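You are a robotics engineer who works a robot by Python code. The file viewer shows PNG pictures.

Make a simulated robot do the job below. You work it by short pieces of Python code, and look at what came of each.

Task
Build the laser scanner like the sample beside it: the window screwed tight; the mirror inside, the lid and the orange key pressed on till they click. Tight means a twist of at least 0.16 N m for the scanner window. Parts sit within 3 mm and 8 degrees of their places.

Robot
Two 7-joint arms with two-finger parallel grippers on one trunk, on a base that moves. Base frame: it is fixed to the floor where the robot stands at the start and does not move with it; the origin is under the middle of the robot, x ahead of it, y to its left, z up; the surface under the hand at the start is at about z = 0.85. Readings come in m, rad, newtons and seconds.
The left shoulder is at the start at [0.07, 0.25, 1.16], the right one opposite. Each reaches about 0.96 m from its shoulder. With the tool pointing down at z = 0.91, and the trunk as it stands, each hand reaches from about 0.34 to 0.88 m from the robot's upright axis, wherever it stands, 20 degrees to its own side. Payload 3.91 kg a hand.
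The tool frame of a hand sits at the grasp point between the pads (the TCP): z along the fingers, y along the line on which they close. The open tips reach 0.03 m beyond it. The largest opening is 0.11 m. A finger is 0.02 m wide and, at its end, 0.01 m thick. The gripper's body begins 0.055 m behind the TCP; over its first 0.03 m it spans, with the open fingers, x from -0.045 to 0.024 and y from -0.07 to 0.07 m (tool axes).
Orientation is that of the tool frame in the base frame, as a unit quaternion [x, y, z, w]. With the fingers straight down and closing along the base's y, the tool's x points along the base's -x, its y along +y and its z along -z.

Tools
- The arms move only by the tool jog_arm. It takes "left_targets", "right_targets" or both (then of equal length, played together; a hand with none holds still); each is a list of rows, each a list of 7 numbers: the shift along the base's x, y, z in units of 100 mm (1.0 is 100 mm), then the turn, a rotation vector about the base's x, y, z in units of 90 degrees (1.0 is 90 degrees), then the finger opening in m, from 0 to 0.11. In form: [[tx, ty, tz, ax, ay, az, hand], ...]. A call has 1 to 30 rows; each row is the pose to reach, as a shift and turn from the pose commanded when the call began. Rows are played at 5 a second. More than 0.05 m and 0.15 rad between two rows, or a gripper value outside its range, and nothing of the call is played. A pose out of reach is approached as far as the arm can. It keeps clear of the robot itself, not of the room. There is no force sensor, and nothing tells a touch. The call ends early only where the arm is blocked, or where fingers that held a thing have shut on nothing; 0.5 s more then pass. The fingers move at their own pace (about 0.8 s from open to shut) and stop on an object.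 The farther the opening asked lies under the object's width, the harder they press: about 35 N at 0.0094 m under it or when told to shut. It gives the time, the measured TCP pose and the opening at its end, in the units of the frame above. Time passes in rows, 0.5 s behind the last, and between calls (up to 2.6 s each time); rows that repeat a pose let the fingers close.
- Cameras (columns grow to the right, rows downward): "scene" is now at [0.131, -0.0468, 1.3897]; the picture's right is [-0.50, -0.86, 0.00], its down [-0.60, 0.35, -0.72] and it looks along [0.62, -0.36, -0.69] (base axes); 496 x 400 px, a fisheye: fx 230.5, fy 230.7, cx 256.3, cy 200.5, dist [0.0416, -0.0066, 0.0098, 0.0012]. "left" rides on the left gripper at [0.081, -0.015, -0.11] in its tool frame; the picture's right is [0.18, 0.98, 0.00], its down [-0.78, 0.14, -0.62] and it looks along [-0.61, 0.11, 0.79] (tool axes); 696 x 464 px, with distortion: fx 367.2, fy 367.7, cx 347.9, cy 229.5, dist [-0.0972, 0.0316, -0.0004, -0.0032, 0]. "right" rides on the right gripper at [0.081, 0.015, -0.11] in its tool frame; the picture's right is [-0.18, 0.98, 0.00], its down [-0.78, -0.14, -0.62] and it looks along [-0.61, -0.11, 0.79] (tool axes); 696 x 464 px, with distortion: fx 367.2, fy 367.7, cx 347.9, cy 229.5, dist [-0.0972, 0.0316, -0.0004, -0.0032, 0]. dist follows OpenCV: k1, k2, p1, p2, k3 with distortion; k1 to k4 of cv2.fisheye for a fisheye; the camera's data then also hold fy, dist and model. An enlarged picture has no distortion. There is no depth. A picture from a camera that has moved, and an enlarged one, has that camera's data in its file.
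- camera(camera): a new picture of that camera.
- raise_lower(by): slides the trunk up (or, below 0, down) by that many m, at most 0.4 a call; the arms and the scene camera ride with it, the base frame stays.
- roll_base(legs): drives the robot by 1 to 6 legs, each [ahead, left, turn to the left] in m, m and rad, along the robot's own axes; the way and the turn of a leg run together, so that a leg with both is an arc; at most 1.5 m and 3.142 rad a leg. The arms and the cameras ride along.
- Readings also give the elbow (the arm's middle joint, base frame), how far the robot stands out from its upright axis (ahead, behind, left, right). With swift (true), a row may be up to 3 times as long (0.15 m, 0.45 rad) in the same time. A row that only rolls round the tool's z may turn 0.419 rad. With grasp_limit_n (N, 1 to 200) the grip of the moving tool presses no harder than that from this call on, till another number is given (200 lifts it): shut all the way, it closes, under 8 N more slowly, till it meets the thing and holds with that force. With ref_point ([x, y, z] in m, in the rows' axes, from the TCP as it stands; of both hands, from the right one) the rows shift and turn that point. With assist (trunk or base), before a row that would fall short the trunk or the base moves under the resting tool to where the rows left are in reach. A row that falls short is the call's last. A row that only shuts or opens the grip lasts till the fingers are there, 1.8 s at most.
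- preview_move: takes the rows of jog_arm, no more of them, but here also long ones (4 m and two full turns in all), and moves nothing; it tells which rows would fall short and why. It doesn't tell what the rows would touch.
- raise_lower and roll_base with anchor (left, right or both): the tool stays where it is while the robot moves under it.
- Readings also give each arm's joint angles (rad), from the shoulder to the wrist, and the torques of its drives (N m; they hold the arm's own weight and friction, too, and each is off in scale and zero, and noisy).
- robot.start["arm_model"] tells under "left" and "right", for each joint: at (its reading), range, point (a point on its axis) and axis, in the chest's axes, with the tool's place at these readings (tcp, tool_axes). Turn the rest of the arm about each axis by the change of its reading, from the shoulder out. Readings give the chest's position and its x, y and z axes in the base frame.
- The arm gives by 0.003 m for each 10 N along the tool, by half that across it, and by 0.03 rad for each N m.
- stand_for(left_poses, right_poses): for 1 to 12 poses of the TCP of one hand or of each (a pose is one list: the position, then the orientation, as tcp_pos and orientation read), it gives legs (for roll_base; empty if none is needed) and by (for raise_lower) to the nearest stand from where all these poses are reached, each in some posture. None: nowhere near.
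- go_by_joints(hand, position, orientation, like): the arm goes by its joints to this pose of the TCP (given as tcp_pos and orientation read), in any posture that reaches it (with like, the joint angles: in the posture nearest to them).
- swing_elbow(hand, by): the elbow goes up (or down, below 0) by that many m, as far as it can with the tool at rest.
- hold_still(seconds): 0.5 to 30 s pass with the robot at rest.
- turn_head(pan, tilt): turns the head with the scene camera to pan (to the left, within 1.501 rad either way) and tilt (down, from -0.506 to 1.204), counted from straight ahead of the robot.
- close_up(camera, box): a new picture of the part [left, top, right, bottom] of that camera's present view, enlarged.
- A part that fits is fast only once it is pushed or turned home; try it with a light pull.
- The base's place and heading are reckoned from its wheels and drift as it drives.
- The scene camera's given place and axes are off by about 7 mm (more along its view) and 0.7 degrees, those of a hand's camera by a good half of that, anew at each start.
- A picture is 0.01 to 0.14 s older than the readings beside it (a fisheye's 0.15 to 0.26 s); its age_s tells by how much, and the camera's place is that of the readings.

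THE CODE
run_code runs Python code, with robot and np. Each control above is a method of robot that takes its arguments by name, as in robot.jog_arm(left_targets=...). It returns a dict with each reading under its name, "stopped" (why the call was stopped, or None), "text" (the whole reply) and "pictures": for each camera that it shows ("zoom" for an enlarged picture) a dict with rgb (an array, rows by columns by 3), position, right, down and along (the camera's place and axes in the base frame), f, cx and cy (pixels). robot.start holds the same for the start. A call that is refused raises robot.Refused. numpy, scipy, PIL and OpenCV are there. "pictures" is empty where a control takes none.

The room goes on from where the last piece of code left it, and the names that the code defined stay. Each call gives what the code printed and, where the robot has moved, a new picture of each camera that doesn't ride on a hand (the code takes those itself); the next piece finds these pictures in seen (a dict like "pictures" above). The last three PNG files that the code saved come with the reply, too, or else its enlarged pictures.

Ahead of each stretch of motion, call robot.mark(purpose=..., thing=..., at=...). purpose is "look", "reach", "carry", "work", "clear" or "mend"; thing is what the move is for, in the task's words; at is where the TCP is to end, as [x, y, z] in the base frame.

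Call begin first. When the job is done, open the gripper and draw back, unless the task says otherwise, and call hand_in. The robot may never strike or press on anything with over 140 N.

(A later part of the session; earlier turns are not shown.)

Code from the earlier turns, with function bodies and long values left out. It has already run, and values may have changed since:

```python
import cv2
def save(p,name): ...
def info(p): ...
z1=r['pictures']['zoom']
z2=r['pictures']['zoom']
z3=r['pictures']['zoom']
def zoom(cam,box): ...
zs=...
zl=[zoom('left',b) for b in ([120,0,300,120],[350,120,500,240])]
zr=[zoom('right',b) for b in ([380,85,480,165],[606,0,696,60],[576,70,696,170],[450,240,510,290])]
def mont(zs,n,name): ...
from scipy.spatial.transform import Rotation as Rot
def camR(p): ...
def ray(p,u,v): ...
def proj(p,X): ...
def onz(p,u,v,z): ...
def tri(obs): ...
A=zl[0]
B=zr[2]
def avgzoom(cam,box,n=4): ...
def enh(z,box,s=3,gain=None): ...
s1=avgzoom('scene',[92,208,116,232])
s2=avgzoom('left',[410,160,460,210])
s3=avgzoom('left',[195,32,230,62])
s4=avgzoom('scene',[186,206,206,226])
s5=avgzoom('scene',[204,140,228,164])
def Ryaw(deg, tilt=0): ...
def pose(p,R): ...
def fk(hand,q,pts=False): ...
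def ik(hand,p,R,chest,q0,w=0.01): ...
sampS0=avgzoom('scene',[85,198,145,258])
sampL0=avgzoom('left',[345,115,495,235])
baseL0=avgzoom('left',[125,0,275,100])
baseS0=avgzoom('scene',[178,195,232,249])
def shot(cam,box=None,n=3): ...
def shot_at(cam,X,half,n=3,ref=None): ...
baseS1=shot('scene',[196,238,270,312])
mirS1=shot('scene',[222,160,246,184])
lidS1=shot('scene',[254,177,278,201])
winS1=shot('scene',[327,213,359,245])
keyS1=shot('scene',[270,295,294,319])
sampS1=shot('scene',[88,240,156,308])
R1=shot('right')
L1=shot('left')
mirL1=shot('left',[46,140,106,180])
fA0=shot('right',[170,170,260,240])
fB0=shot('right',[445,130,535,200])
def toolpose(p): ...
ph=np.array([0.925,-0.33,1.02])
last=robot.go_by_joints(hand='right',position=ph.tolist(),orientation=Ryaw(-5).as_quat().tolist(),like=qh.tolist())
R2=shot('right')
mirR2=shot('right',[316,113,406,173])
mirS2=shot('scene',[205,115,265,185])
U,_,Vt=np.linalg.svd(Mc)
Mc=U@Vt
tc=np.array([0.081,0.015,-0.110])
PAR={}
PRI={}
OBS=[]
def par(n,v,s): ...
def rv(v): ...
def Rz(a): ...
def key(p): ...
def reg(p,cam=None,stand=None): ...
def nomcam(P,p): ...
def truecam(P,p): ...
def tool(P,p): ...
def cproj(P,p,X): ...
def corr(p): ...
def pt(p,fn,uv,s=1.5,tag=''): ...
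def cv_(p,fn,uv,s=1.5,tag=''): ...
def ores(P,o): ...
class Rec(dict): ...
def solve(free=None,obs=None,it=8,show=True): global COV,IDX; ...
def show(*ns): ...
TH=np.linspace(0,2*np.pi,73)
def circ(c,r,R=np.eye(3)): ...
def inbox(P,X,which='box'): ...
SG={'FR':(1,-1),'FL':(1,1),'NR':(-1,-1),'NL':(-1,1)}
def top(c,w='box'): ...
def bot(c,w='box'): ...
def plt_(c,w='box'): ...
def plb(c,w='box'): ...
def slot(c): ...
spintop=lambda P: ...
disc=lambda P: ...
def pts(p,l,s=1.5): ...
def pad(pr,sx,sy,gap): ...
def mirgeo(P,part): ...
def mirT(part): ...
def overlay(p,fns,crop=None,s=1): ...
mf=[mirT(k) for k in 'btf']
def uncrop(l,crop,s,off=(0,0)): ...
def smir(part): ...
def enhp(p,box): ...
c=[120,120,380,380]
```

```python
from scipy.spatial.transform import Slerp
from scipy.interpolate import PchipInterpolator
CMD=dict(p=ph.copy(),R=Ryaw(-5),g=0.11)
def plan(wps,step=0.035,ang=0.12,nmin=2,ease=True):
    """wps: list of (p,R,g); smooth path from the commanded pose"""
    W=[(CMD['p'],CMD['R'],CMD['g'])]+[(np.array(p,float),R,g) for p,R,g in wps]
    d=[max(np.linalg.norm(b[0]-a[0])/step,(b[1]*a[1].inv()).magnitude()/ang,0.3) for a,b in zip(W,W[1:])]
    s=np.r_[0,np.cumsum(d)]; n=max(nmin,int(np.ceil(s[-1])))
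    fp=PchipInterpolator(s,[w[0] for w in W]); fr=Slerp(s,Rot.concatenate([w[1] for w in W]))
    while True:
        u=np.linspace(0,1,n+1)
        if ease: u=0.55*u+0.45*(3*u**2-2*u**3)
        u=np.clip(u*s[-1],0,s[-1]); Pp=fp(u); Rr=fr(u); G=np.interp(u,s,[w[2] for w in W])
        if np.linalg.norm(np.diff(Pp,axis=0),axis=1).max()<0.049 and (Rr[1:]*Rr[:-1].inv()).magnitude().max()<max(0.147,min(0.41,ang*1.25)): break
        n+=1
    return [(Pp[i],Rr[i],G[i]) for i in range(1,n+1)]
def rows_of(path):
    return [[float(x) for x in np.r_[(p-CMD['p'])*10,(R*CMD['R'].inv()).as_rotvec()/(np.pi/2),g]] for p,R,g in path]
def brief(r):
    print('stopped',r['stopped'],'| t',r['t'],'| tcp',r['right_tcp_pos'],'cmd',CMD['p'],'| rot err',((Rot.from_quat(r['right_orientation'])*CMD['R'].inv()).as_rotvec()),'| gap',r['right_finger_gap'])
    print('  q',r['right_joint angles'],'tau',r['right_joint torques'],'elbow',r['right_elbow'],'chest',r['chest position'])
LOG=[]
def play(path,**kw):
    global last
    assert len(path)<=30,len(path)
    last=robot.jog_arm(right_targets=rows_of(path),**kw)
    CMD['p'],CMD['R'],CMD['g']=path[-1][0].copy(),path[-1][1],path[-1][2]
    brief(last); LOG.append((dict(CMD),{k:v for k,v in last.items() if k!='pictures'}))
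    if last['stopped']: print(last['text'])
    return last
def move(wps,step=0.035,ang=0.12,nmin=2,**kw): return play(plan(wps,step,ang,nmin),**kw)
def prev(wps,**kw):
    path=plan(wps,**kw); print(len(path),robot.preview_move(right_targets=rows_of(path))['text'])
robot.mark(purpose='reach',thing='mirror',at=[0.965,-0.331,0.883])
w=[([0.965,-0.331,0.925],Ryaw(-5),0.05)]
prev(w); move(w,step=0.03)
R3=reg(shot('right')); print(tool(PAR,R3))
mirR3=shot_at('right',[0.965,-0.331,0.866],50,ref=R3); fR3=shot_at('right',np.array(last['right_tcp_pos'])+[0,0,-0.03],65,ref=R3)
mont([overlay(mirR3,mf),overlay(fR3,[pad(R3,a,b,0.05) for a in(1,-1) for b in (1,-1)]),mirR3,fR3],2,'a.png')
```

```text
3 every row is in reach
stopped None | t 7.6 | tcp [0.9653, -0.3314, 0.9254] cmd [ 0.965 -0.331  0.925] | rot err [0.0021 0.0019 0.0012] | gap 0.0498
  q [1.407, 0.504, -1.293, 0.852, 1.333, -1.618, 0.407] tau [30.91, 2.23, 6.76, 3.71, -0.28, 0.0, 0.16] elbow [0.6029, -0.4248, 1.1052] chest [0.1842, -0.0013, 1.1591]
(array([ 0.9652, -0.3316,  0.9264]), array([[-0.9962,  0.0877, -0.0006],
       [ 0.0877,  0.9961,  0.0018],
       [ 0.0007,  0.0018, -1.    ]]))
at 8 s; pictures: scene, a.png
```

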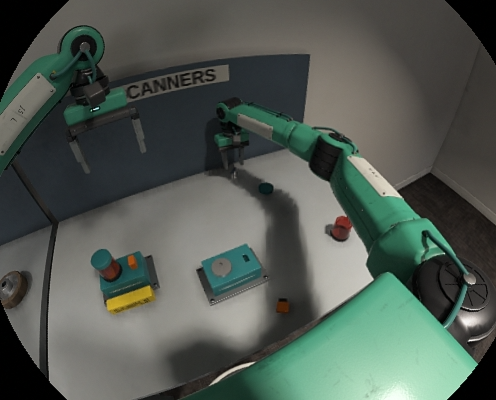

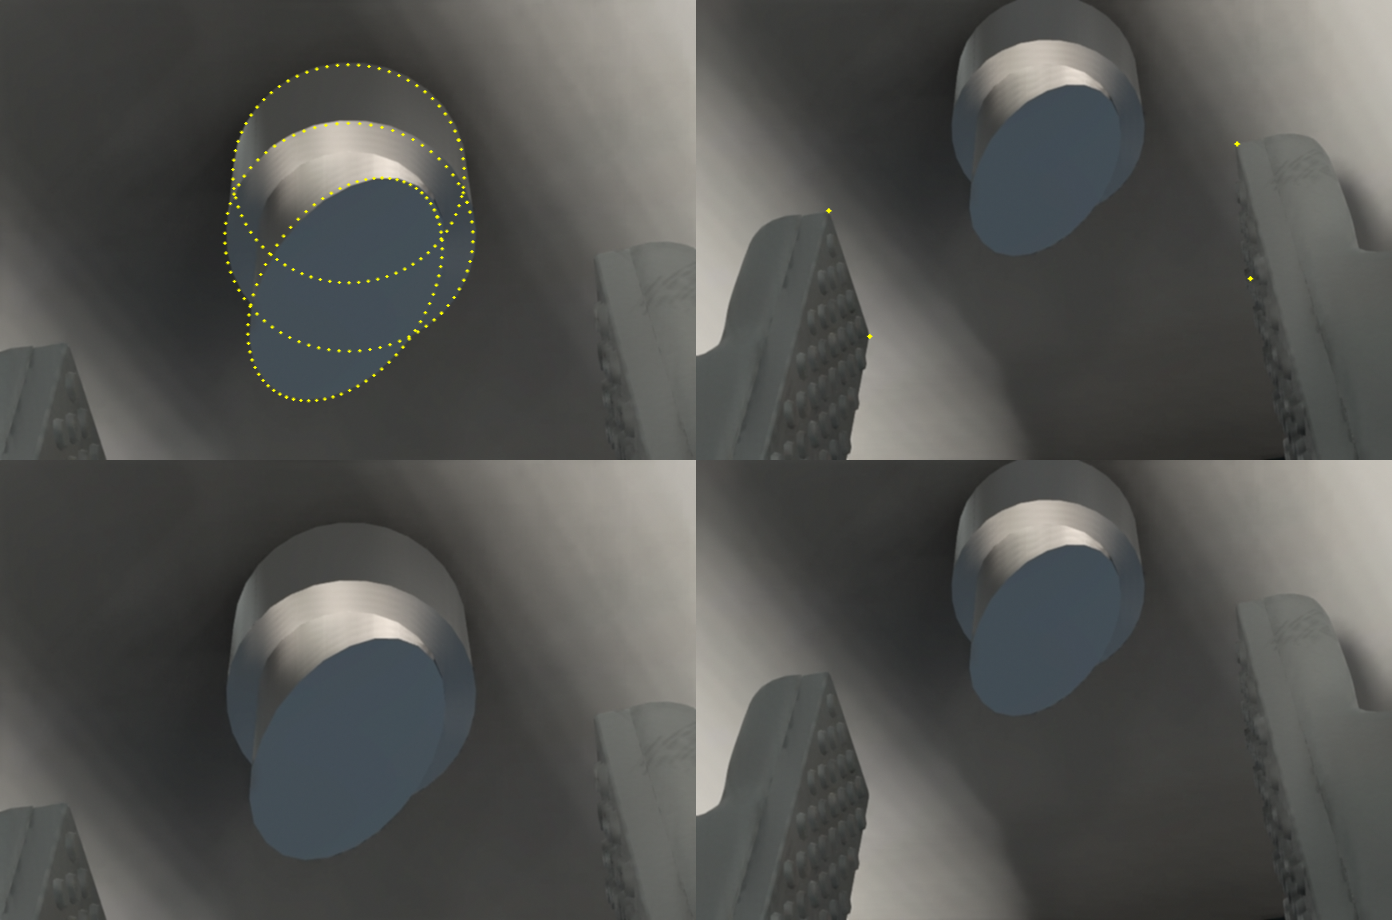

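```python
from scipy.ndimage import map_coordinates, gaussian_filter
def snap(p,fn,sel=None,w=6,thr=0.8,every=2,s=2.0,tag='snap',add=True):
    reg(p)
    if 'sm' not in p: p['sm']=gaussian_filter(p.get('f32',p['rgb'].astype(np.float32)),(1.0,1.0,0))
    q=cproj(PAR,p,fn(PAR)); tn=np.gradient(q,axis=0); tn/=np.linalg.norm(tn,axis=1)[:,None]; nn=np.c_[-tn[:,1],tn[:,0]]; out=[]; H,W=p['sm'].shape[:2]
    ds=np.arange(-w,w+.01,.25)
    for i in range(0,len(q)-1,every):
        if not(w<q[i,0]<W-w and w<q[i,1]<H-w): continue
        if sel is not None and not sel(*q[i]): continue
        prof=0
        for a in (-2,0,2):
            xy=q[i]+a*tn[i]+ds[:,None]*nn[i]
            prof=prof+np.stack([map_coordinates(p['sm'][...,c],[xy[:,1],xy[:,0]],order=1,mode='nearest') for c in range(3)],1)/3
        g=gaussian_filter(np.linalg.norm(np.gradient(prof,.25,axis=0),axis=1),2); j=g.argmax()
        if g[j]>thr and 1<j<len(ds)-2: out.append(q[i]+ds[j]*nn[i])
    if out and add: cv_(p,fn,out,s,tag)
    return np.array(out)
print(len(snap(mirR3,mirT('b'),lambda u,v:v<140)),len(snap(mirR3,mirT('t'),lambda u,v:v<290)),len(snap(mirR3,mirT('f'))))
pts(fR3,[(pad(R3,1,-1,.05),(828-696,211)),(pad(R3,-1,-1,.05),(869-696,336)),(pad(R3,1,1,.05),(1237-696,143))],2)
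solve(); show('right','table','mir','mirdim','pad')
m=PAR['mir']; tgt=np.array([m[0],m[1]+0.0003,PAR['table'][0]+0.034]); print(tgt)
move([(tgt,Ryaw(-5),0.042)],step=0.018)
play([(tgt,Ryaw(-5),0.0)])
R4=reg(shot('right')); print(tool(PAR,R4))
mirR4=shot_at('right',[m[0],m[1],0.862],75,ref=R4)
mont([overlay(mirR4,mf),mirR4],2,'a.png')
```

```text
14 22 36
  res (586, 362) n_left_0.4964_0.0085_1.3089 3.2
right [-0.0001 -0.0014 -0.0034 -0.0042 -0.0008  0.0012] +- [0.0004 0.0005 0.0009 0.0024 0.0021 0.0014]
table [0.849] +- [0.0014]
mir [ 0.9646 -0.3308  1.6276] +- [0.0009 0.0006 0.0149]
mirdim [0.0141 0.0172 0.0105 0.0287 0.9825] +- [0.0001 0.0002 0.0001 0.0002 0.0141]
pad [0.0098 0.0008 0.03  ] +- [0.0001 0.0002 0.0005]
[ 0.9646 -0.3305  0.883 ]
stopped None | t 8.5 | tcp [0.9649, -0.3308, 0.8822] cmd [ 0.9646 -0.3305  0.883 ] | rot err [ 0.0042  0.0038 -0.0028] | gap 0.0417
  q [1.349, 0.49, -1.29, 0.822, 1.312, -1.562, 0.389] tau [31.45, 2.91, 6.79, 4.13, -0.19, -0.1, 0.16] elbow [0.6036, -0.4197, 1.0846] chest [0.1842, -0.0013, 1.1591]
stopped None | t 9.2 | tcp [0.9652, -0.3311, 0.8838] cmd [ 0.9646 -0.3305  0.883 ] | rot err [ 0.002  -0.0001 -0.0008] | gap 0.0266
  q [1.349, 0.492, -1.29, 0.827, 1.309, -1.56, 0.391] tau [30.2, 2.27, 6.19, 4.21, -0.08, -0.15, 0.19] elbow [0.6027, -0.4226, 1.0857] chest [0.184, -0.0012, 1.1591]
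(array([ 0.9652, -0.3314,  0.8854]), array([[-0.9963,  0.0861, -0.001 ],
       [ 0.0861,  0.9963,  0.0022],
       [ 0.0012,  0.0021, -1.    ]]))
at 9 s; pictures: scene, a.png
```

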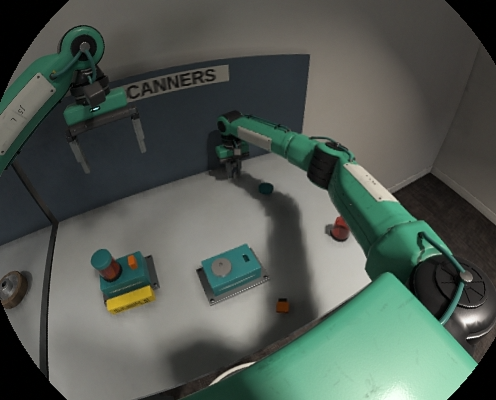

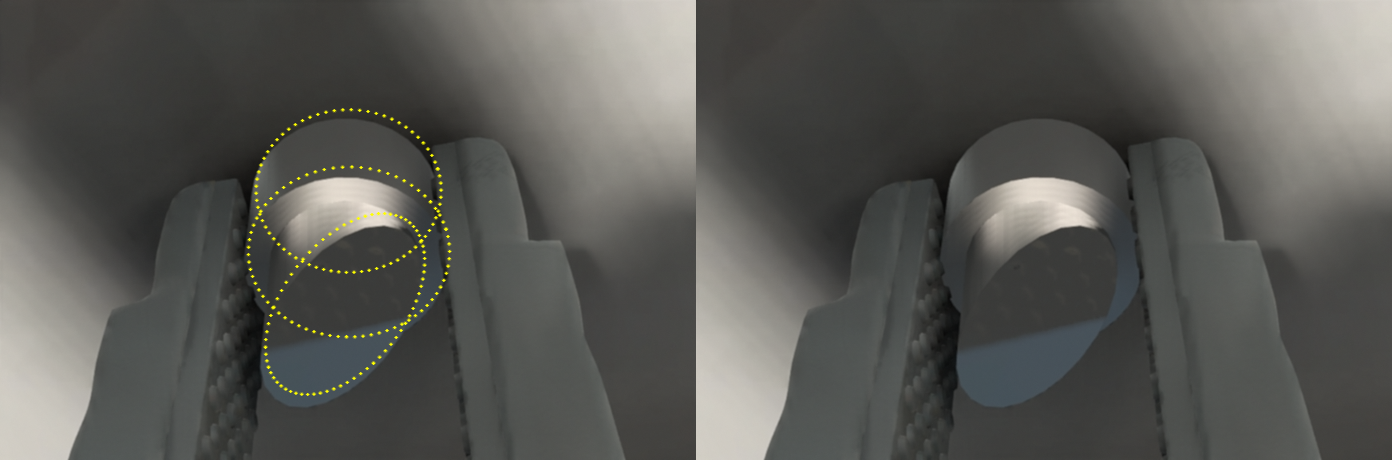

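```python
sp=spintop(PAR)[0]; print(sp)
yawM=-5+np.degrees(np.pi+PAR['box'][3]-PAR['mir'][2]); print(yawM)
w=[([0.955,-0.327,0.935],Ryaw(-5),0),([0.78,-0.23,1.0],Ryaw(35),0),([sp[0],sp[1],1.0],Ryaw(yawM),0)]
prev(w,step=0.045,ang=0.14)
robot.mark(purpose='carry',thing='mirror',at=[float(sp[0]),float(sp[1]),0.947])
move(w,step=0.045,ang=0.14)
R5=reg(shot('right')); print(tool(PAR,R5))
baseR5=shot_at('right',inbox(PAR,[0,0.01,0])[0],110,ref=R5); spR5=shot_at('right',sp-[0,0,0.008],50,ref=R5); mirR5=shot_at('right',CMD['p']-[0,0,0.02],60,ref=R5)
S5=shot('scene'); baseS5=shot_at('scene',sp+[0,-0.01,0.01],42,ref=S5)
bf=[disc,spintop]+[slot(c) for c in SG]+[top(c) for c in SG]
mont([overlay(baseR5,bf),overlay(spR5,bf),mirR5,overlay(baseS5,bf)],2,'a.png')
```

```text
[ 0.5868 -0.113   0.9282]
78.5613491994872
15 every row is in reach
stopped stopped in row 12 (right hand): the held thing left the tool; the commanded pose is now the measured one | t 12.2 | tcp [0.6645, -0.1636, 0.9999] cmd [ 0.5868 -0.113   1.    ] | rot err [-0.001   0.0044 -0.3051] | gap 0.0
  q [1.433, 0.747, -1.318, 2.084, 1.56, -1.759, 0.253] tau [22.43, 1.98, 8.49, 1.44, -0.02, -0.16, 0.17] elbow [0.5537, -0.5081, 1.1217] chest [0.1838, 0.0001, 1.1594]
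t: 12.2
left_tcp_pos: [0.7558, 0.0189, 1.1999]
left_orientation: [0.001, 1.0, 0.001, -0.001]
left_finger_gap: 0.1099
left_joint angles: [1.752, 0.267, -1.208, 1.473, -1.426, 1.991, -1.873]
left_joint torques: [26.43, 1.34, 7.68, -1.66, 0.1, -0.03, 0.0]
left_elbow: [0.6372, 0.3358, 1.2382]
right_tcp_pos: [0.6645, -0.1636, 0.9999]
right_orientation: [-0.508, 0.861, 0.001, -0.002]
right_finger_gap: 0.0
right_joint angles: [1.433, 0.747, -1.318, 2.084, 1.56, -1.759, 0.253]
right_joint torques: [22.43, 1.98, 8.49, 1.44, -0.02, -0.16, 0.17]
right_elbow: [0.5537, -0.5081, 1.1217]
right joints allow a turn about the tool's z of: [2.793, -3.142]
trunk travel left (down, up): [-0.596, 0.344]
robot x, y, heading: [0.1804, -0.0027, -0.002]
stands out: [0.628, 0.29, 0.417, 0.585]
chest position: [0.1838, 0.0001, 1.1594]
chest axes: [[1.0, -0.0023, -0.0044], [0.0023, 1.0, 0.0007], [0.0044, -0.0007, 1.0]]
head pan, tilt: [-0.527, 0.761]
stopped in row 12 (right hand): the held thing left the tool; the commanded pose is now the measured one
(array([ 0.6659, -0.1617,  1.0018]), array([[-0.4815, -0.8765, -0.0027],
       [-0.8765,  0.4815,  0.0006],
       [ 0.0007,  0.0026, -1.    ]]))
at 12 s; pictures: scene, a.png
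```

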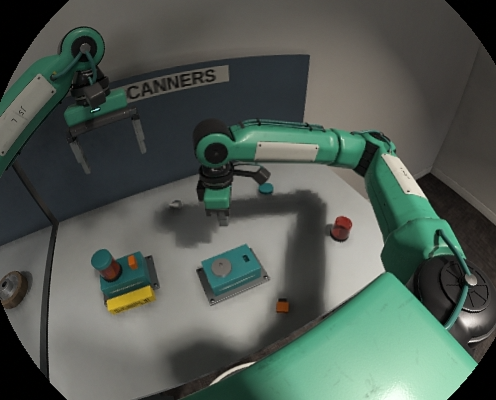

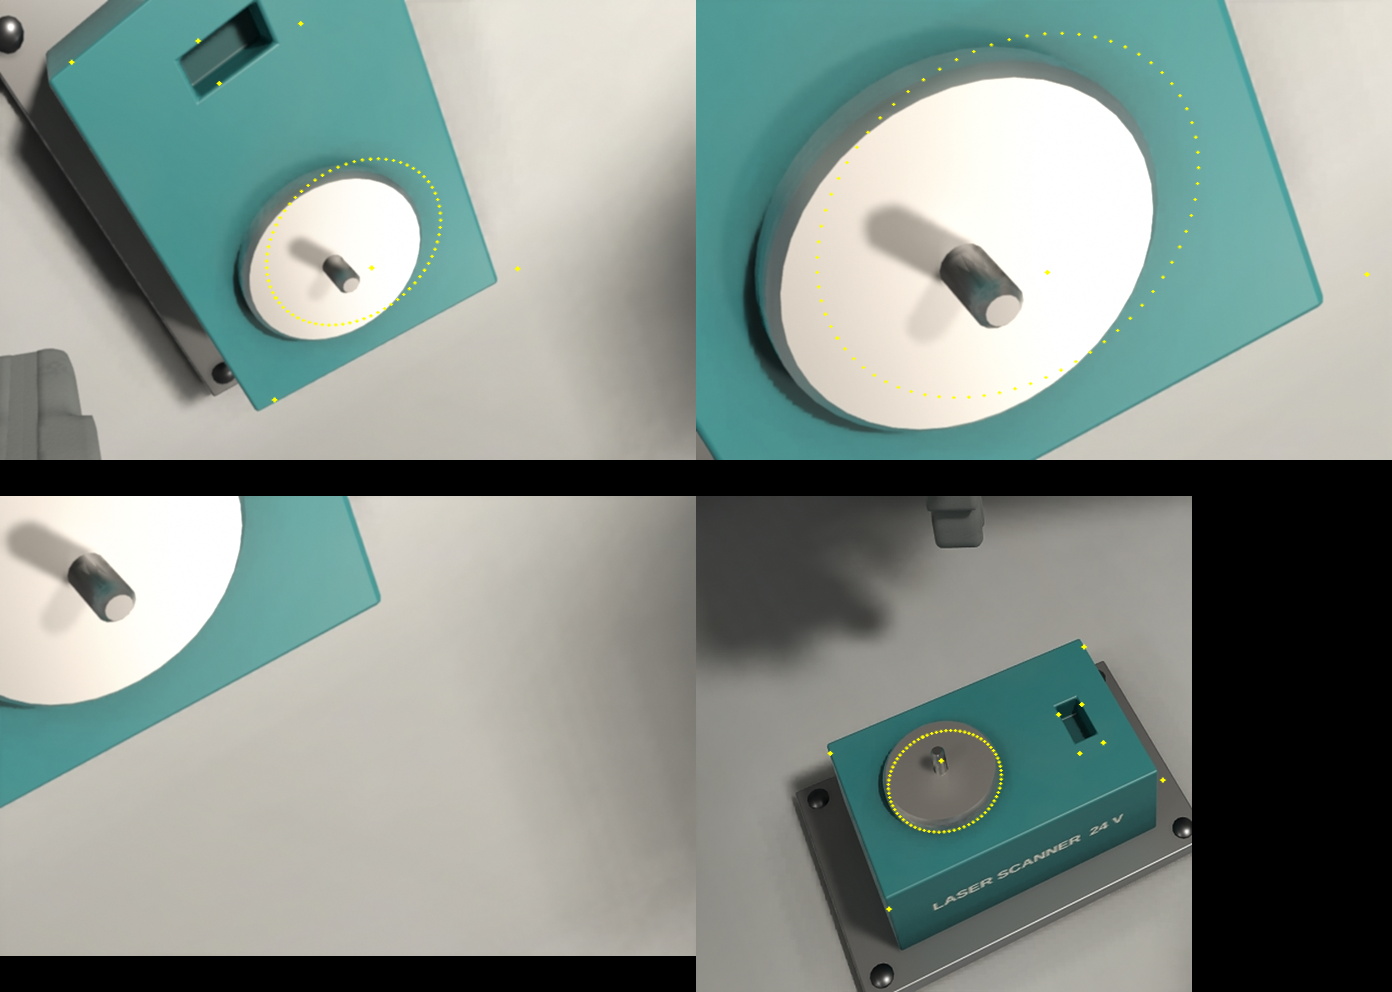

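```python
CMD.update(p=np.array(last['right_tcp_pos']),R=Rot.from_quat(last['right_orientation']),g=0.0)
S6=shot('scene'); L6=shot('left'); R6=shot('right')
mont([L6,R6,S6],2,'a.png')
m6=shot('scene',[160,189,190,219]); save(m6,'b.png')
```

```text
at 12 s; pictures: a.png, b.png
```

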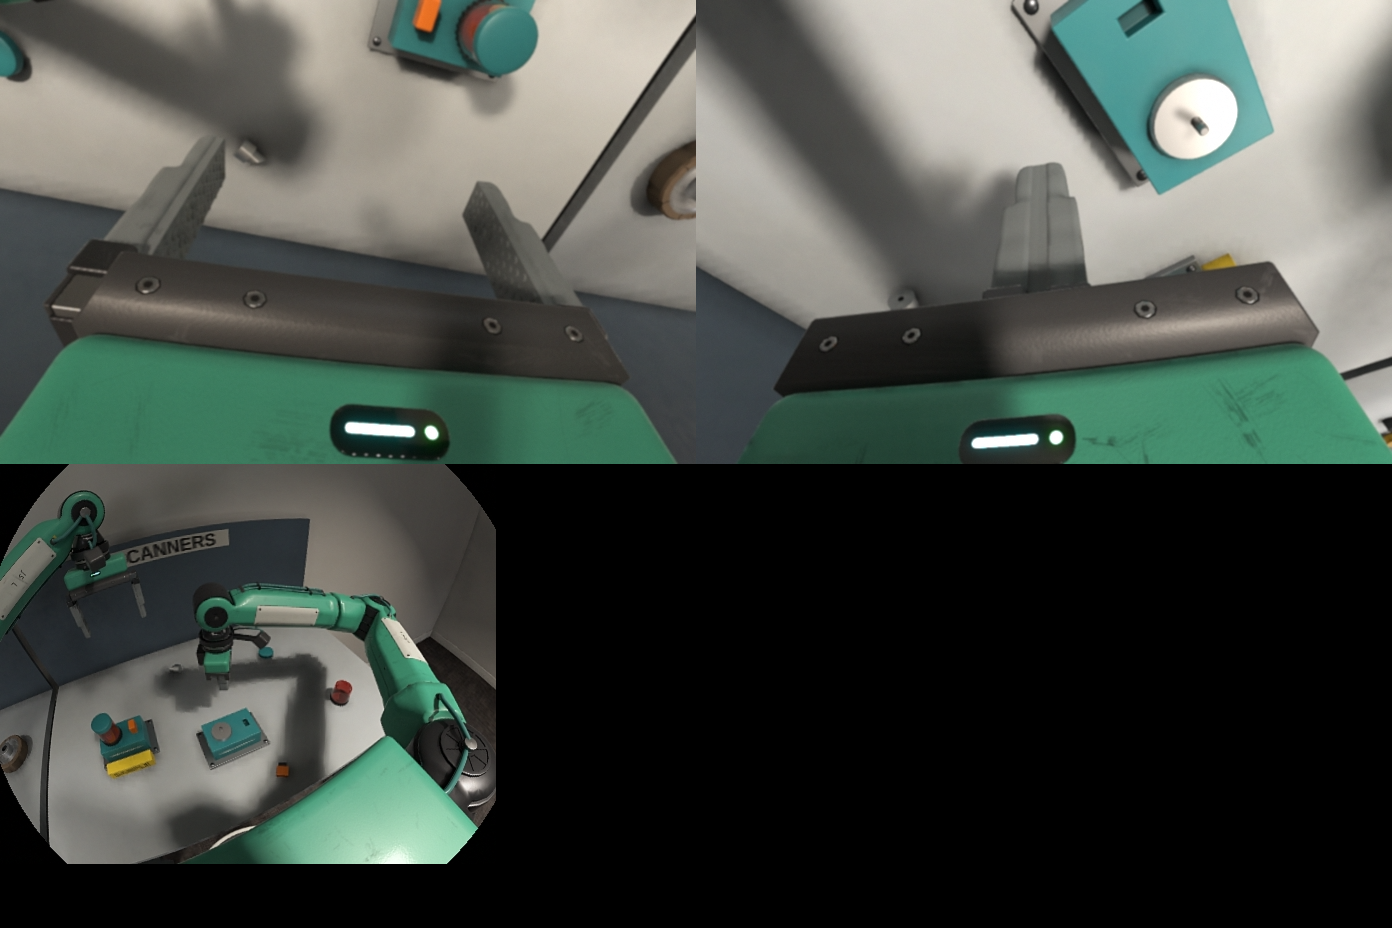

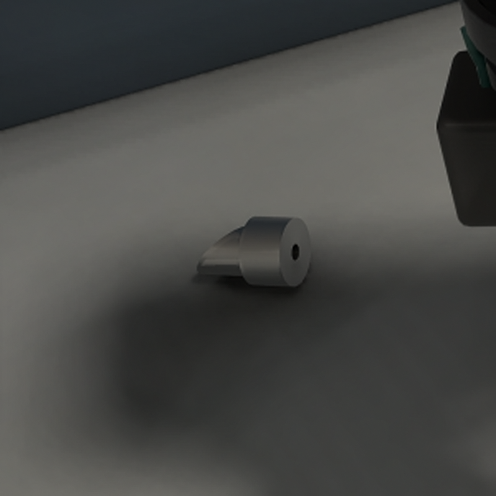

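```python
baseS6=shot('scene',[196,238,270,312]); mirL6=shot('left',[220,131,280,171]); mirR6=shot('right',[177,278,237,318])
for p in (baseS1,mirS2,S5,baseS6,L1,L6,R5,R6): print(p['cam'],p['position'],p['along'],p['right'],p.get('age_s'))
g=lambda p: cv2.cvtColor(p['rgb'],cv2.COLOR_RGB2GRAY).astype(np.float32)
print(cv2.phaseCorrelate(g(baseS1),g(baseS6)),cv2.phaseCorrelate(g(L1)[0:100,360:560],g(L6)[0:100,360:560]),cv2.phaseCorrelate(g(R5)[0:200,380:600],g(R6)[0:200,380:600]))
mont([mirL6,mirR6,baseS6,baseS1],2,'a.png')
```

```text
scene [ 0.306  -0.0469  1.39  ] [ 0.6246 -0.3646 -0.6906] [-0.5049 -0.8632 -0.0009] 0.228
scene [ 0.311  -0.0458  1.3891] [ 0.6222 -0.3651 -0.6925] [-0.5048 -0.8632  0.0016] 0.217
scene [ 0.3102 -0.0455  1.3902] [ 0.6226 -0.3653 -0.6921] [-0.5048 -0.8632  0.0015] 0.211
scene [ 0.3102 -0.0455  1.3902] [ 0.6226 -0.3653 -0.6921] [-0.5048 -0.8632  0.0015] 0.211
left [0.6691 0.0071 1.3103] [ 0.6079  0.1111 -0.7862] [-0.1779  0.984   0.0016] 0.016
left [0.6725 0.007  1.3082] [ 0.6033  0.1099 -0.7899] [-0.1772  0.9842  0.0016] 0.031
right [ 0.614  -0.2255  1.1119] [ 0.3851  0.4779 -0.7896] [-0.7767  0.6299  0.0025] 0.022
right [ 0.614  -0.2255  1.1119] [ 0.3851  0.4779 -0.7896] [-0.7767  0.6299  0.0025] 0.022
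((-1.6595951077331108, -5.336527115462275), 0.7083671043395996) ((0.9719917648446881, -1.540701288919898), 1.0707516622543336) ((0.5286371984662424, 0.03334383398836849), 0.9647753818088107)
at 12 s; pictures: a.png
```

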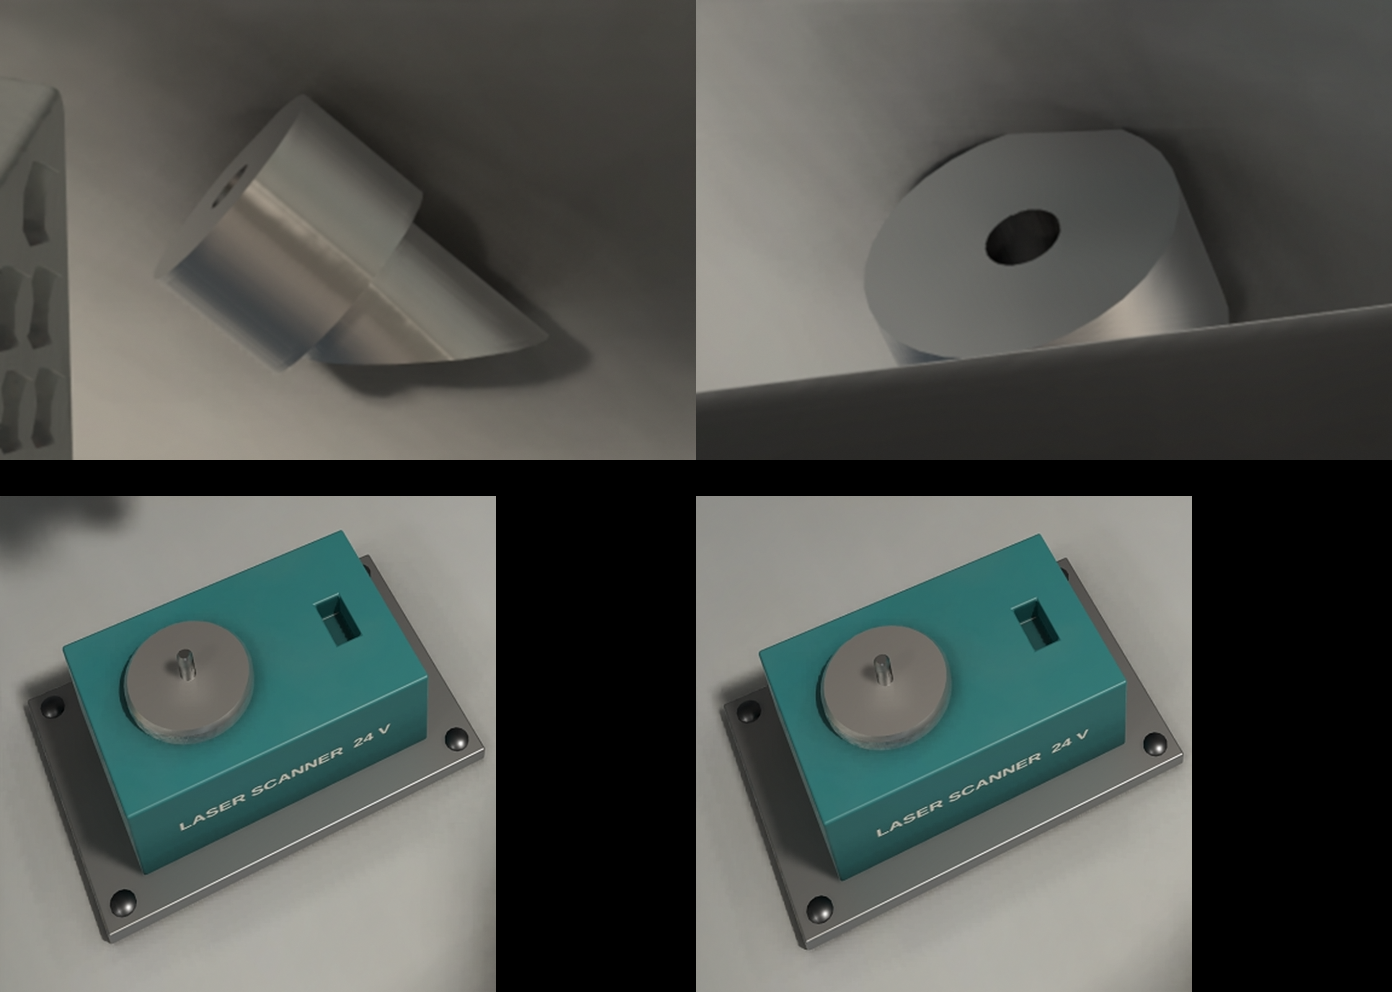

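```python
par('stand2',np.zeros(3),[.006,.003,.003])
for p in (baseS1,mirS1,lidS1,winS1,keyS1,sampS1,mirL1,L1,R1,fA0,fB0): reg(p,stand=2)
for o in OBS: o.pop('dep',None)
for n in PAR:
    if n.startswith('n_'): PRI[n]=(np.zeros(6),np.array([.001]*3+[.002]*3))
def reg(p,cam=None,stand=None):
    if cam: p['cam']=cam
    if stand is not None: p['stand']=stand
    U,_,Vt=np.linalg.svd(camR(p)); p['R']=U@Vt; p['key']=key(p)
    if p['key'] not in PAR: par(p['key'],np.zeros(6),[.001]*3+[.002]*3)
    return p
pts(baseR5,[(top('FR'),(49,80)),(top('FL'),(258,411)),(top('NL'),(497,282)),(spintop,(350,284)),(slot('FL'),(197,102)),(slot('FR'),(176,60)),(slot('NL'),(279,43))],1.5)
cv_(spR5,disc,np.array([(780,300),(800,215),(860,133),(940,88),(1015,77),(1100,104),(1147,170),(1146,255),(1090,350),(1010,410),(920,429),(830,400)])-[696,0],2,'disc5')
pts(spR5,[(spintop,(1002-696,311)),(top('NL'),(1324-696,302))],2)
pts(baseS6,[(top('FR'),(342,34)),(top('FL'),(63,151)),(top('NL'),(127,320)),(top('NR'),(427,179)),(bot('NL'),(143,378)),(bot('NR'),(426,241)),(spintop,(184,158)),(plt_('NL'),(107,439)),(plt_('NR'),(483,253)),(slot('FL'),(313,107)),(slot('FR'),(338,97)),(slot('NR'),(361,141)),(slot('NL'),(336,151))],1.2)
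X,e=tri([(corr(mirL6),229,186),(corr(mirR6),1022-696,237),(corr(m6),295,251)]); print(X,e)
par('mir2',[X[0],X[1],X[2],np.radians(55),0,0],[.01,.01,.01,.5,.1,2])
def R2m(P):
    a=P['mir2']; return Rz(a[3])@rv([0,np.pi/2+a[4],0])@Rz(a[5])
def mirL(part): return lambda P: mirgeo(P,part)@R2m(P).T+P['mir2'][:3]
def mtip(P): r,h,r2,hc,k=P['mirdim']; return R2m(P)@np.array([-r2,0,hc+k*r2])+P['mir2'][:3]
bore=lambda P:P['mir2'][:3]
pt(mirL6,bore,(229,186),2,'bore');pt(mirR6,bore,(1022-696,237),2,'bore');pt(m6,bore,(295,251),1,'bore')
cv_(mirR6,mirL('b'),np.array([(864,285),(885,220),(940,163),(1150,142),(1178,195),(1150,270),(1085,325),(900,345)])-[696,0],2,'b6')
cv_(mirL6,mirL('b'),[(303,95),(290,130),(250,188),(205,243),(163,277),(172,235),(215,170),(270,112)],2,'bL6')
cv_(mirL6,mirL('t'),[(423,197),(405,238),(370,283),(328,335),(290,368)],2,'tL6')
PAR['mir2'][5]=np.radians(-90)
cv_(mirL6,mirL('f'),[(546,338),(500,353),(450,361),(380,365),(325,362),(311,355)],2,'fL6')
cv_(m6,mirL('f'),[(197,268),(207,250),(222,236),(238,228)],1,'fS6')
solve(it=15); show('scene','left','right','stand0','stand2','table','box','boxdim','slot','spin','mir2'); print(np.degrees(PAR['mir2'][3:])); print(R2m(PAR)); print(spintop(PAR))
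ml=[mirL(k) for k in 'btf']
mont([overlay(mirL6,ml),overlay(mirR6,ml),overlay(m6,ml,[180,190,330,310],4),overlay(baseR5,bf)],2,'a.png')
```

```text
[ 0.9037 -0.0977  0.866 ] [np.float64(1.9), np.float64(1.9), np.float64(3.1)]
  res (586, 362) n_left_0.4964_0.0085_1.3089 3.3
  res bore n_scene_0.3102_-0.0455_1.3902 1.9
scene [-0.0054  0.0005  0.0029  0.0107  0.0054  0.0019] +- [0.0016 0.0015 0.002  0.0019 0.0023 0.0021]
left [-0.0031  0.0012 -0.0014  0.0005  0.0006 -0.0004] +- [0.0015 0.0014 0.0016 0.0027 0.0027 0.0027]
right [-0.0001 -0.0014 -0.0033 -0.0043 -0.001   0.0011] +- [0.0004 0.0005 0.0008 0.0023 0.002  0.0014]
stand0 [-0.0027 -0.0009  0.001 ] +- [0.0013 0.0016 0.0021]
stand2 [ 0.0037 -0.0009 -0.0006] +- [0.0013 0.0016 0.0019]
table [0.8509] +- [0.0014]
box [ 0.5905 -0.1368  0.9079 -0.0563] +- [0.0009 0.0009 0.0013 0.0022]
boxdim [0.0393 0.0619 0.0492 0.006 ] +- [0.0002 0.0002 0.0003 0.003 ]
slot [-0.0412  0.0112  0.0058] +- [0.0002 0.0001 0.0001]
spin [0.0228 0.0223 0.0077 0.0237] +- [0.0002 0.0003 0.0003 0.0001]
mir2 [ 0.9062 -0.0984  0.862   0.9421  0.0467 -1.8791] +- [0.0016 0.001  0.0019 0.0075 0.0072 0.038 ]
[  53.9766    2.6754 -107.6634]
[[ 0.779   0.2192  0.5875]
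 [-0.5489 -0.2144  0.8079]
 [ 0.3031 -0.9518 -0.0467]]
[[ 0.5918 -0.1141  0.9301]]
at 12 s; pictures: a.png
```

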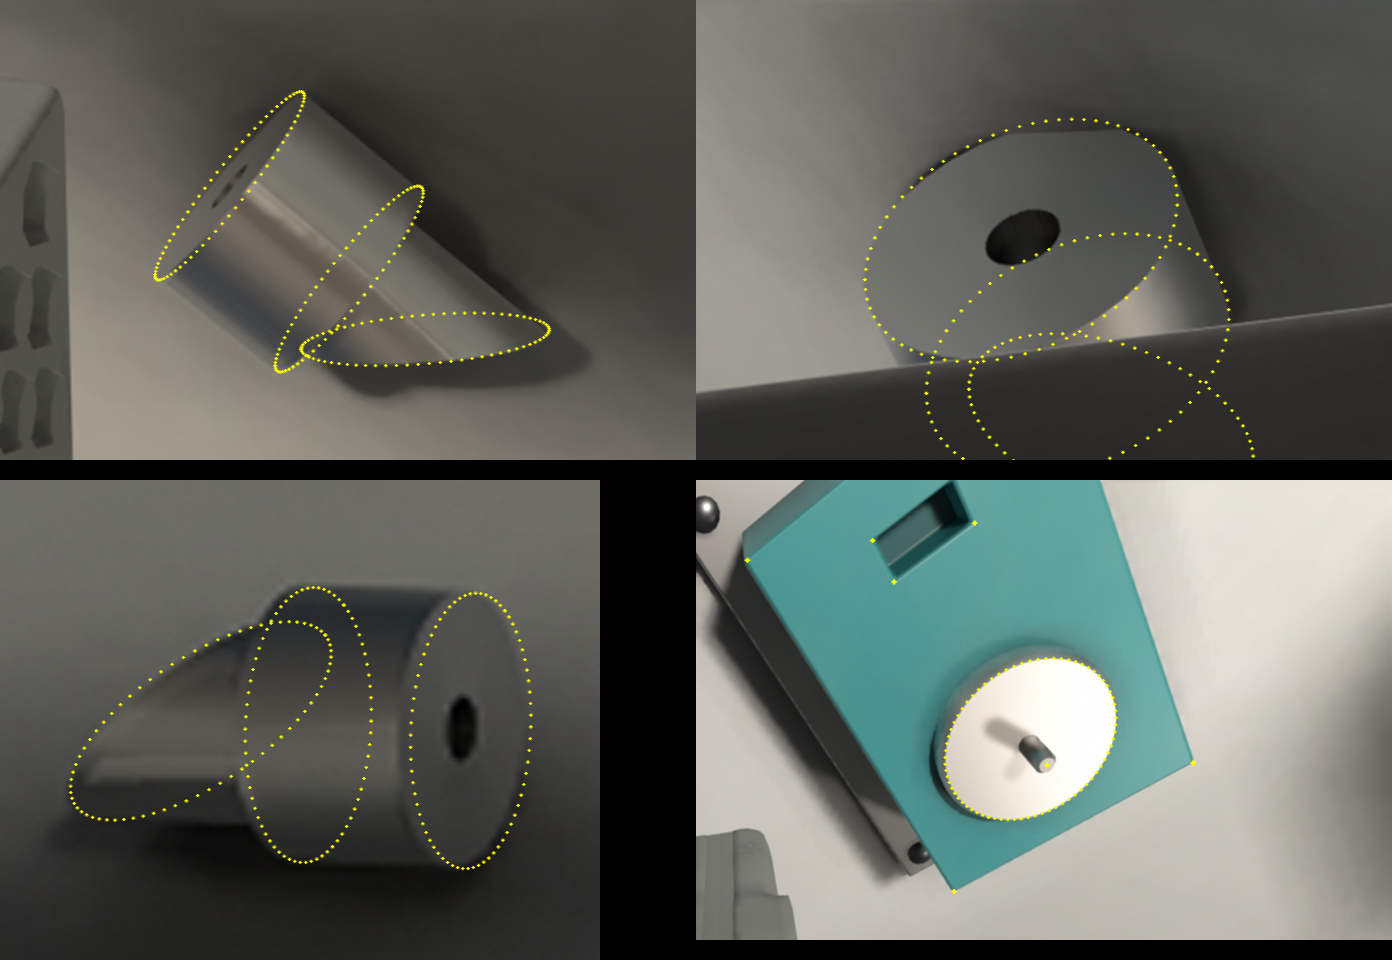

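```python
McL=np.diag([1,-1,1])@Mc@np.diag([-1,1,1]); tcL=np.array([0.081,-0.015,-0.110]); print(McL)
def tool(P,p):
    o,R=nomcam(P,p); M,t=(Mc,tc) if p['cam']=='right' else (McL,tcL); Rt=R@M.T; return o-Rt@t,Rt
reg(L6); print(tool(PAR,L6))
CM={'right':CMD,'left':dict(p=np.array([0.7555,0.0188,1.2]),R=Ryaw(0),g=0.11)}
HAND='right'
def use(h):
    global CMD,HAND; HAND=h; CMD=CM[h]
def brief(r):
    h=HAND
    print('stopped',r['stopped'],'| t',r['t'],'| tcp',r[h+'_tcp_pos'],'cmd',CMD['p'],'| rot err',((Rot.from_quat(r[h+'_orientation'])*CMD['R'].inv()).as_rotvec()),'| gap',r[h+'_finger_gap'])
    print('  q',r[h+'_joint angles'],'tau',r[h+'_joint torques'],'elbow',r[h+'_elbow'],'chest',r['chest position'])
def play(path,**kw):
    global last
    assert len(path)<=30,len(path)
    last=robot.jog_arm(**{HAND+'_targets':rows_of(path)},**kw)
    CMD['p'],CMD['R'],CMD['g']=np.array(path[-1][0],float),path[-1][1],path[-1][2]
    brief(last); LOG.append((HAND,dict(CMD),{k:v for k,v in last.items() if k!='pictures'}))
    if last['stopped']:
        print(last['text']); CMD['p']=np.array(last[HAND+'_tcp_pos']); CMD['R']=Rot.from_quat(last[HAND+'_orientation'])
    return last
def prev(wps,**kw):
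    path=plan(wps,**kw); print(len(path),robot.preview_move(**{HAND+'_targets':rows_of(path)})['text'])
use('left')
ch=np.array(last['chest position']); q=np.array(last['left_joint angles'])
W=[([0.83,-0.03,1.1],Ryaw(117),.08),([0.90,-0.075,1.0],Ryaw(220,5),.05),([0.917,-0.083,0.93],Ryaw(234,10),.05),([0.917,-0.083,0.885],Ryaw(234,10),.05),([0.88,-0.06,1.0],Ryaw(225,0),.05),([0.76,-0.02,1.04],Ryaw(170,-25),.05),([0.62,-0.02,1.03],Ryaw(120,-55),.05),([0.592,-0.093,0.99],Ryaw(99,-80),.05),([0.592,-0.093,0.932],Ryaw(99,-80),.05)]
path=plan(W,step=0.045,ang=0.3,ease=False)
for p,R,g in path:
    q,e,ea=ik('left',p,R,ch,q); Pp=fk('left',q,True)[2]+ch; print(p.round(3),q.round(2),round(e,4),round(ea,3),'elbow',Pp[3].round(2),'wrist',Pp[5].round(2))
print(robot.preview_move(left_targets=rows_of(path[::2][-15:] if False else path[1::2]))['text'])
fL=[shot('left',[160,120,250,190]),shot('left',[445,165,535,235])]
mont([overlay(f,[pad(L6,a,b,0.11) for a in(1,-1) for b in (1,-1)]) for f in fL],2,'a.png')
```

```text
[[ 0.1781 -0.7762 -0.6048]
 [ 0.984   0.1405  0.1095]
 [-0.     -0.6146  0.7888]]
(array([0.7544, 0.0228, 1.1983]), array([[-1.    , -0.0004, -0.0003],
       [-0.0004,  1.    ,  0.0022],
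       [ 0.0003,  0.0022, -1.    ]]))
[0.764 0.013 1.189] [ 1.74  0.24 -1.24  1.43 -1.44  1.97 -1.66] 0.0 0.0 elbow [0.64 0.33 1.23] wrist [0.76 0.01 1.38]
[0.773 0.007 1.178] [ 1.74  0.23 -1.26  1.41 -1.46  1.94 -1.43] 0.0 0.0 elbow [0.64 0.32 1.23] wrist [0.77 0.01 1.37]
[0.781 0.002 1.166] [ 1.73  0.22 -1.28  1.38 -1.47  1.92 -1.21] 0.0 0.0 elbow [0.64 0.32 1.23] wrist [0.78 0.   1.36]
[ 0.79  -0.004  1.154] [ 1.72  0.2  -1.3   1.35 -1.49  1.9  -0.99] 0.0 0.0 elbow [0.64 0.31 1.22] wrist [ 0.79 -0.    1.34]
[ 0.799 -0.01   1.142] [ 1.71  0.18 -1.32  1.32 -1.5   1.88 -0.76] 0.0 0.0 elbow [0.64 0.31 1.22] wrist [ 0.8  -0.01  1.33]
[ 0.808 -0.016  1.13 ] [ 1.7   0.17 -1.33  1.29 -1.52  1.86 -0.54] 0.0 0.0 elbow [0.64 0.3  1.22] wrist [ 0.81 -0.02  1.32]
[ 0.817 -0.022  1.118] [ 1.68  0.15 -1.35  1.26 -1.53  1.84 -0.32] 0.0 0.0 elbow [0.65 0.29 1.21] wrist [ 0.82 -0.02  1.31]
[ 0.826 -0.027  1.105] [ 1.67  0.13 -1.36  1.22 -1.55  1.82 -0.1 ] 0.0 0.0 elbow [0.65 0.28 1.21] wrist [ 0.83 -0.03  1.3 ]
[ 0.835 -0.033  1.093] [ 1.66  0.1  -1.37  1.17 -1.56  1.8   0.11] 0.0 0.0 elbow [0.65 0.27 1.2 ] wrist [ 0.84 -0.03  1.28]
[ 0.845 -0.04   1.082] [ 1.65  0.08 -1.38  1.11 -1.57  1.79  0.33] 0.0 0.0 elbow [0.65 0.26 1.19] wrist [ 0.85 -0.04  1.27]
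[ 0.854 -0.046  1.071] [ 1.64  0.05 -1.39  1.05 -1.57  1.78  0.53] 0.0 0.0 elbow [0.65 0.25 1.19] wrist [ 0.86 -0.05  1.26]
[ 0.864 -0.053  1.06 ] [ 1.62  0.01 -1.4   0.98 -1.58  1.77  0.74] 0.0 0.0 elbow [0.65 0.24 1.19] wrist [ 0.87 -0.05  1.25]
[ 0.873 -0.059  1.048] [ 1.61 -0.02 -1.4   0.92 -1.58  1.75  0.94] 0.0 0.0 elbow [0.65 0.23 1.18] wrist [ 0.88 -0.06  1.24]
[ 0.883 -0.065  1.034] [ 1.59 -0.05 -1.41  0.85 -1.59  1.73  1.15] 0.0 0.0 elbow [0.65 0.21 1.17] wrist [ 0.89 -0.06  1.22]
[ 0.892 -0.071  1.017] [ 1.57 -0.08 -1.41  0.78 -1.6   1.7   1.35] 0.0 0.0 elbow [0.65 0.2  1.17] wrist [ 0.9  -0.06  1.21]
[ 0.901 -0.076  0.997] [ 1.55 -0.11 -1.41  0.71 -1.61  1.66  1.53] 0.0 0.0 elbow [0.65 0.19 1.16] wrist [ 0.91 -0.06  1.19]
[ 0.912 -0.081  0.963] [ 1.51 -0.15 -1.41  0.6  -1.61  1.61  1.58] 0.0 0.0 elbow [0.64 0.17 1.14] wrist [ 0.93 -0.06  1.15]
[ 0.917 -0.083  0.925] [ 1.45 -0.17 -1.41  0.53 -1.61  1.55  1.63] 0.0 0.0 elbow [0.64 0.16 1.12] wrist [ 0.94 -0.06  1.11]
[ 0.917 -0.083  0.886] [ 1.4  -0.19 -1.43  0.48 -1.63  1.5   1.6 ] 0.0 0.0 elbow [0.63 0.16 1.1 ] wrist [ 0.94 -0.06  1.07]
[ 0.913 -0.08   0.902] [ 1.43 -0.16 -1.44  0.57 -1.64  1.53  1.62] 0.0 0.0 elbow [0.64 0.17 1.11] wrist [ 0.93 -0.06  1.09]
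[ 0.902 -0.073  0.946] [ 1.48 -0.09 -1.45  0.74 -1.65  1.59  1.68] 0.0 0.0 elbow [0.65 0.2  1.13] wrist [ 0.91 -0.06  1.14]
[ 0.888 -0.064  0.988] [ 1.54 -0.03 -1.45  0.89 -1.65  1.65  1.72] 0.0 0.0 elbow [0.65 0.22 1.15] wrist [ 0.89 -0.06  1.18]
[ 0.871 -0.055  1.007] [ 1.57  0.03 -1.46  1.05 -1.68  1.65  1.69] 0.0 0.0 elbow [0.65 0.24 1.16] wrist [ 0.86 -0.06  1.2 ]
[ 0.847 -0.044  1.021] [ 1.59  0.12 -1.48  1.27 -1.73  1.63  1.6 ] 0.0 0.0 elbow [0.65 0.28 1.17] wrist [ 0.82 -0.05  1.21]
[ 0.817 -0.032  1.031] [ 1.61  0.21 -1.49  1.49 -1.78  1.6   1.5 ] 0.0 0.0 elbow [0.65 0.31 1.18] wrist [ 0.77 -0.03  1.21]
[ 0.786 -0.023  1.038] [ 1.63  0.28 -1.51  1.68 -1.85  1.56  1.41] 0.0 0.0 elbow [0.64 0.34 1.19] wrist [ 0.72 -0.02  1.22]
[ 0.754 -0.02   1.04 ] [ 1.64  0.34 -1.52  1.85 -1.92  1.5   1.31] 0.0 0.0 elbow [0.63 0.37 1.19] wrist [ 0.67 -0.    1.21]
[ 0.718 -0.02   1.039] [ 1.61  0.43 -1.51  2.04 -2.03  1.37  1.25] 0.0 0.0 elbow [0.62 0.4  1.18] wrist [0.63 0.03 1.2 ]
[ 0.679 -0.02   1.037] [ 1.57  0.51 -1.51  2.2  -2.15  1.24  1.17] 0.0 0.0 elbow [0.61 0.43 1.16] wrist [0.58 0.06 1.18]
[ 0.644 -0.02   1.034] [ 1.52  0.59 -1.52  2.32 -2.27  1.09  1.07] 0.0 0.0 elbow [0.59 0.46 1.14] wrist [0.55 0.09 1.16]
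[ 0.62 -0.02  1.03] [ 1.47  0.67 -1.55  2.38 -2.36  0.89  0.91] 0.0 0.0 elbow [0.57 0.48 1.13] wrist [0.54 0.12 1.14]
[ 0.604 -0.048  1.019] [ 1.33  0.67 -1.54  2.37 -2.53  0.67  0.86] 0.0 0.0 elbow [0.57 0.48 1.08] wrist [0.54 0.11 1.1 ]
[ 0.593 -0.088  0.999] [ 1.17  0.6  -1.53  2.27 -2.69  0.43  0.78] 0.0 0.0 elbow [0.56 0.46 1.03] wrist [0.55 0.09 1.05]
[ 0.592 -0.093  0.972] [ 1.09  0.6  -1.55  2.21 -2.75  0.27  0.73] 0.0 0.0 elbow [0.55 0.46 1.  ] wrist [0.56 0.09 1.01]
[ 0.592 -0.093  0.932] [ 1.01  0.6  -1.57  2.15 -2.81  0.22  0.69] 0.0 0.0 elbow [0.54 0.46 0.98] wrist [0.56 0.09 0.96]
left hand would fall short: row 7, 8, 9, 10, 11, 12, 13, 14 (row 7: joint 7 at its end (1 is at the shoulder); short by 0.012 m and 2.077 rad; another posture of the arm reaches the last pose; with assist the robot looks for a place from which the rows are in reach)
at 12 s; pictures: scene, a.png
```

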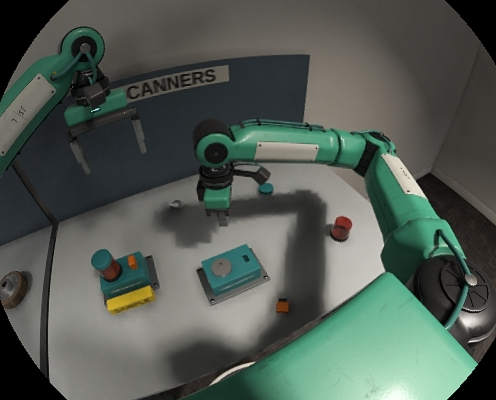

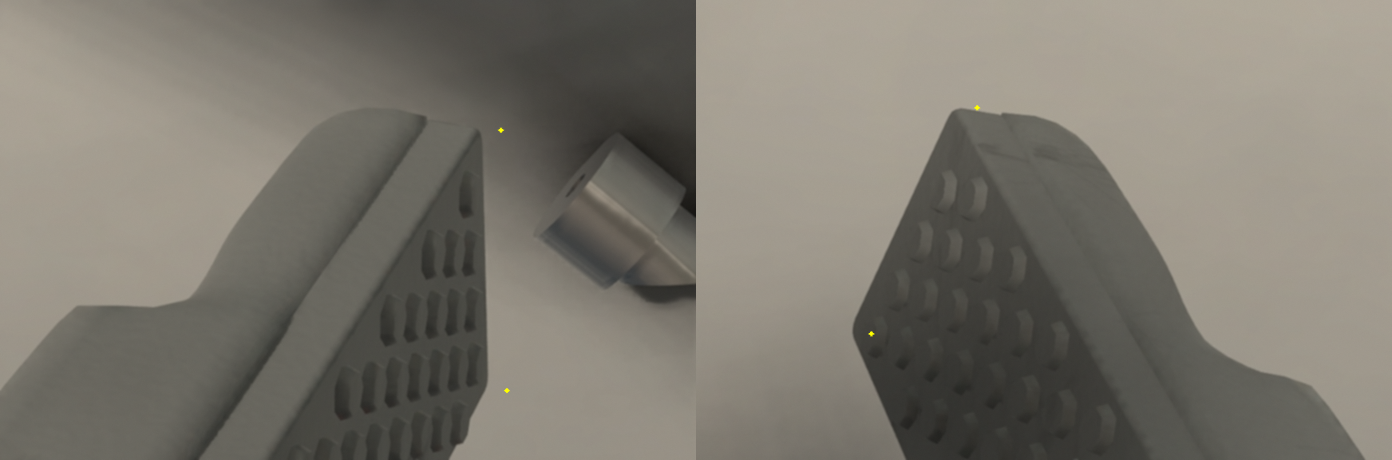

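```python
pts(fL[0],[(pad(L6,1,-1,.11),(481,126)),(pad(L6,-1,-1,.11),(487,387))],3); pts(fL[1],[(pad(L6,1,1,.11),(955-696,106)),(pad(L6,-1,1,.11),(851-696,331))],3)
PRI['mir2'][1][2]=0.02
solve(); show('left','table','mir2','box'); print(np.degrees(PAR['mir2'][3:]))
def rows_of(path):
    rows=[];pv=np.zeros(3)
    for p,R,g in path:
        v=(R*CMD['R'].inv()).as_rotvec(); n=np.linalg.norm(v)
        if n>1e-6:
            v2=v*(n-2*np.pi)/n
            if np.linalg.norm(v2-pv)<np.linalg.norm(v-pv): v=v2
        pv=v; rows.append([float(x) for x in np.r_[(np.array(p)-CMD['p'])*10,v/(np.pi/2),g]])
    return rows
W=[([0.85,0.0,1.1],Ryaw(117),.08),([0.90,-0.065,1.0],Ryaw(220,5),.05)]+W[2:]
path=plan(W,step=0.045,ang=0.3,ease=False); print(len(path))
print(robot.preview_move(left_targets=rows_of(path[:20][1::2]+path[20:]))['text'])
print(robot.preview_move(left_targets=rows_of(plan(W[:4],step=0.045,ang=0.3,ease=False)))['text'])
```

```text
res (586, 362) n_left_0.4964_0.0085_1.3089 3.3
  res bore n_scene_0.3102_-0.0455_1.3902 1.9
left [-0.0016  0.0014 -0.0017  0.0005  0.0005 -0.0014] +- [0.0004 0.0005 0.0008 0.0025 0.0023 0.0015]
table [0.8503] +- [0.0013]
mir2 [ 0.9068 -0.0978  0.8611  0.9421  0.0474 -1.8801] +- [0.0015 0.0008 0.0017 0.0073 0.0071 0.038 ]
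box [ 0.5902 -0.1365  0.9074 -0.0561] +- [0.0008 0.0008 0.0013 0.0021]
[  53.9775    2.715  -107.7224]
35
every row is in reach
every row is in reach
at 12 s; pictures: scene
```

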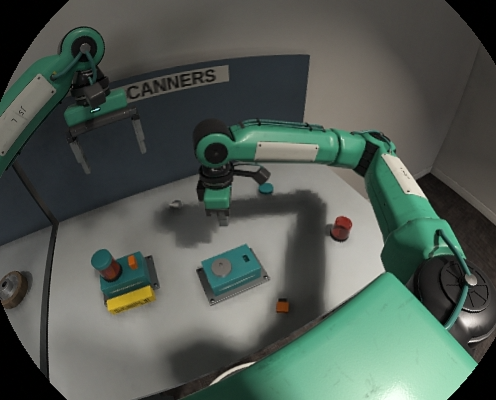

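```python
def mirpick():
    a=PAR['mir2']; az=np.degrees(a[3]); R=Ryaw(az+180,10); av=np.array([np.cos(a[3]),np.sin(a[3]),0])
    tip=np.array([a[0],a[1],PAR['table'][0]+0.004])+av*0.0118
    return tip-0.03*R.as_matrix()[:,2],R
pp,Rp=mirpick(); print(pp)
hov=pp-0.035*Rp.as_matrix()[:,2]
n=22; u=np.arange(1,n+1)
yawend=np.degrees(PAR['mir2'][3])+180
dy=np.r_[8,14,[17]*11,12,7,4,2,0,0,0,0,0]; yw=np.cumsum(dy); yw=yw/yw[-1]*yawend
tl=np.r_[[0]*14,1.5,4,7,9,10,10,10,10]
fp=PchipInterpolator([0,8,16,22],[CMD['p'],[0.85,0.0,1.11],[0.908,-0.066,0.99],hov])
path=[(fp(k),Ryaw(y,t),float(np.interp(k,[0,4,16,22],[.11,.11,.05,.05]))) for k,y,t in zip(u,yw,tl)]
print(robot.preview_move(left_targets=rows_of(path))['text'])
robot.mark(purpose='mend',thing='mirror',at=pp.tolist())
play(path)
```

```text
[ 0.9168 -0.0841  0.8838]
every row is in reach
Traceback (most recent call last):
  File "code26", line 16, in <module>
    play(path)
    ~~~~^^^^^^
  File "code24", line 17, in play
    last=robot.jog_arm(**{HAND+'_targets':rows_of(path)},**kw)
Refused: row 2 steps farther than a row can; nothing moved
at 12 s; pictures: scene
```

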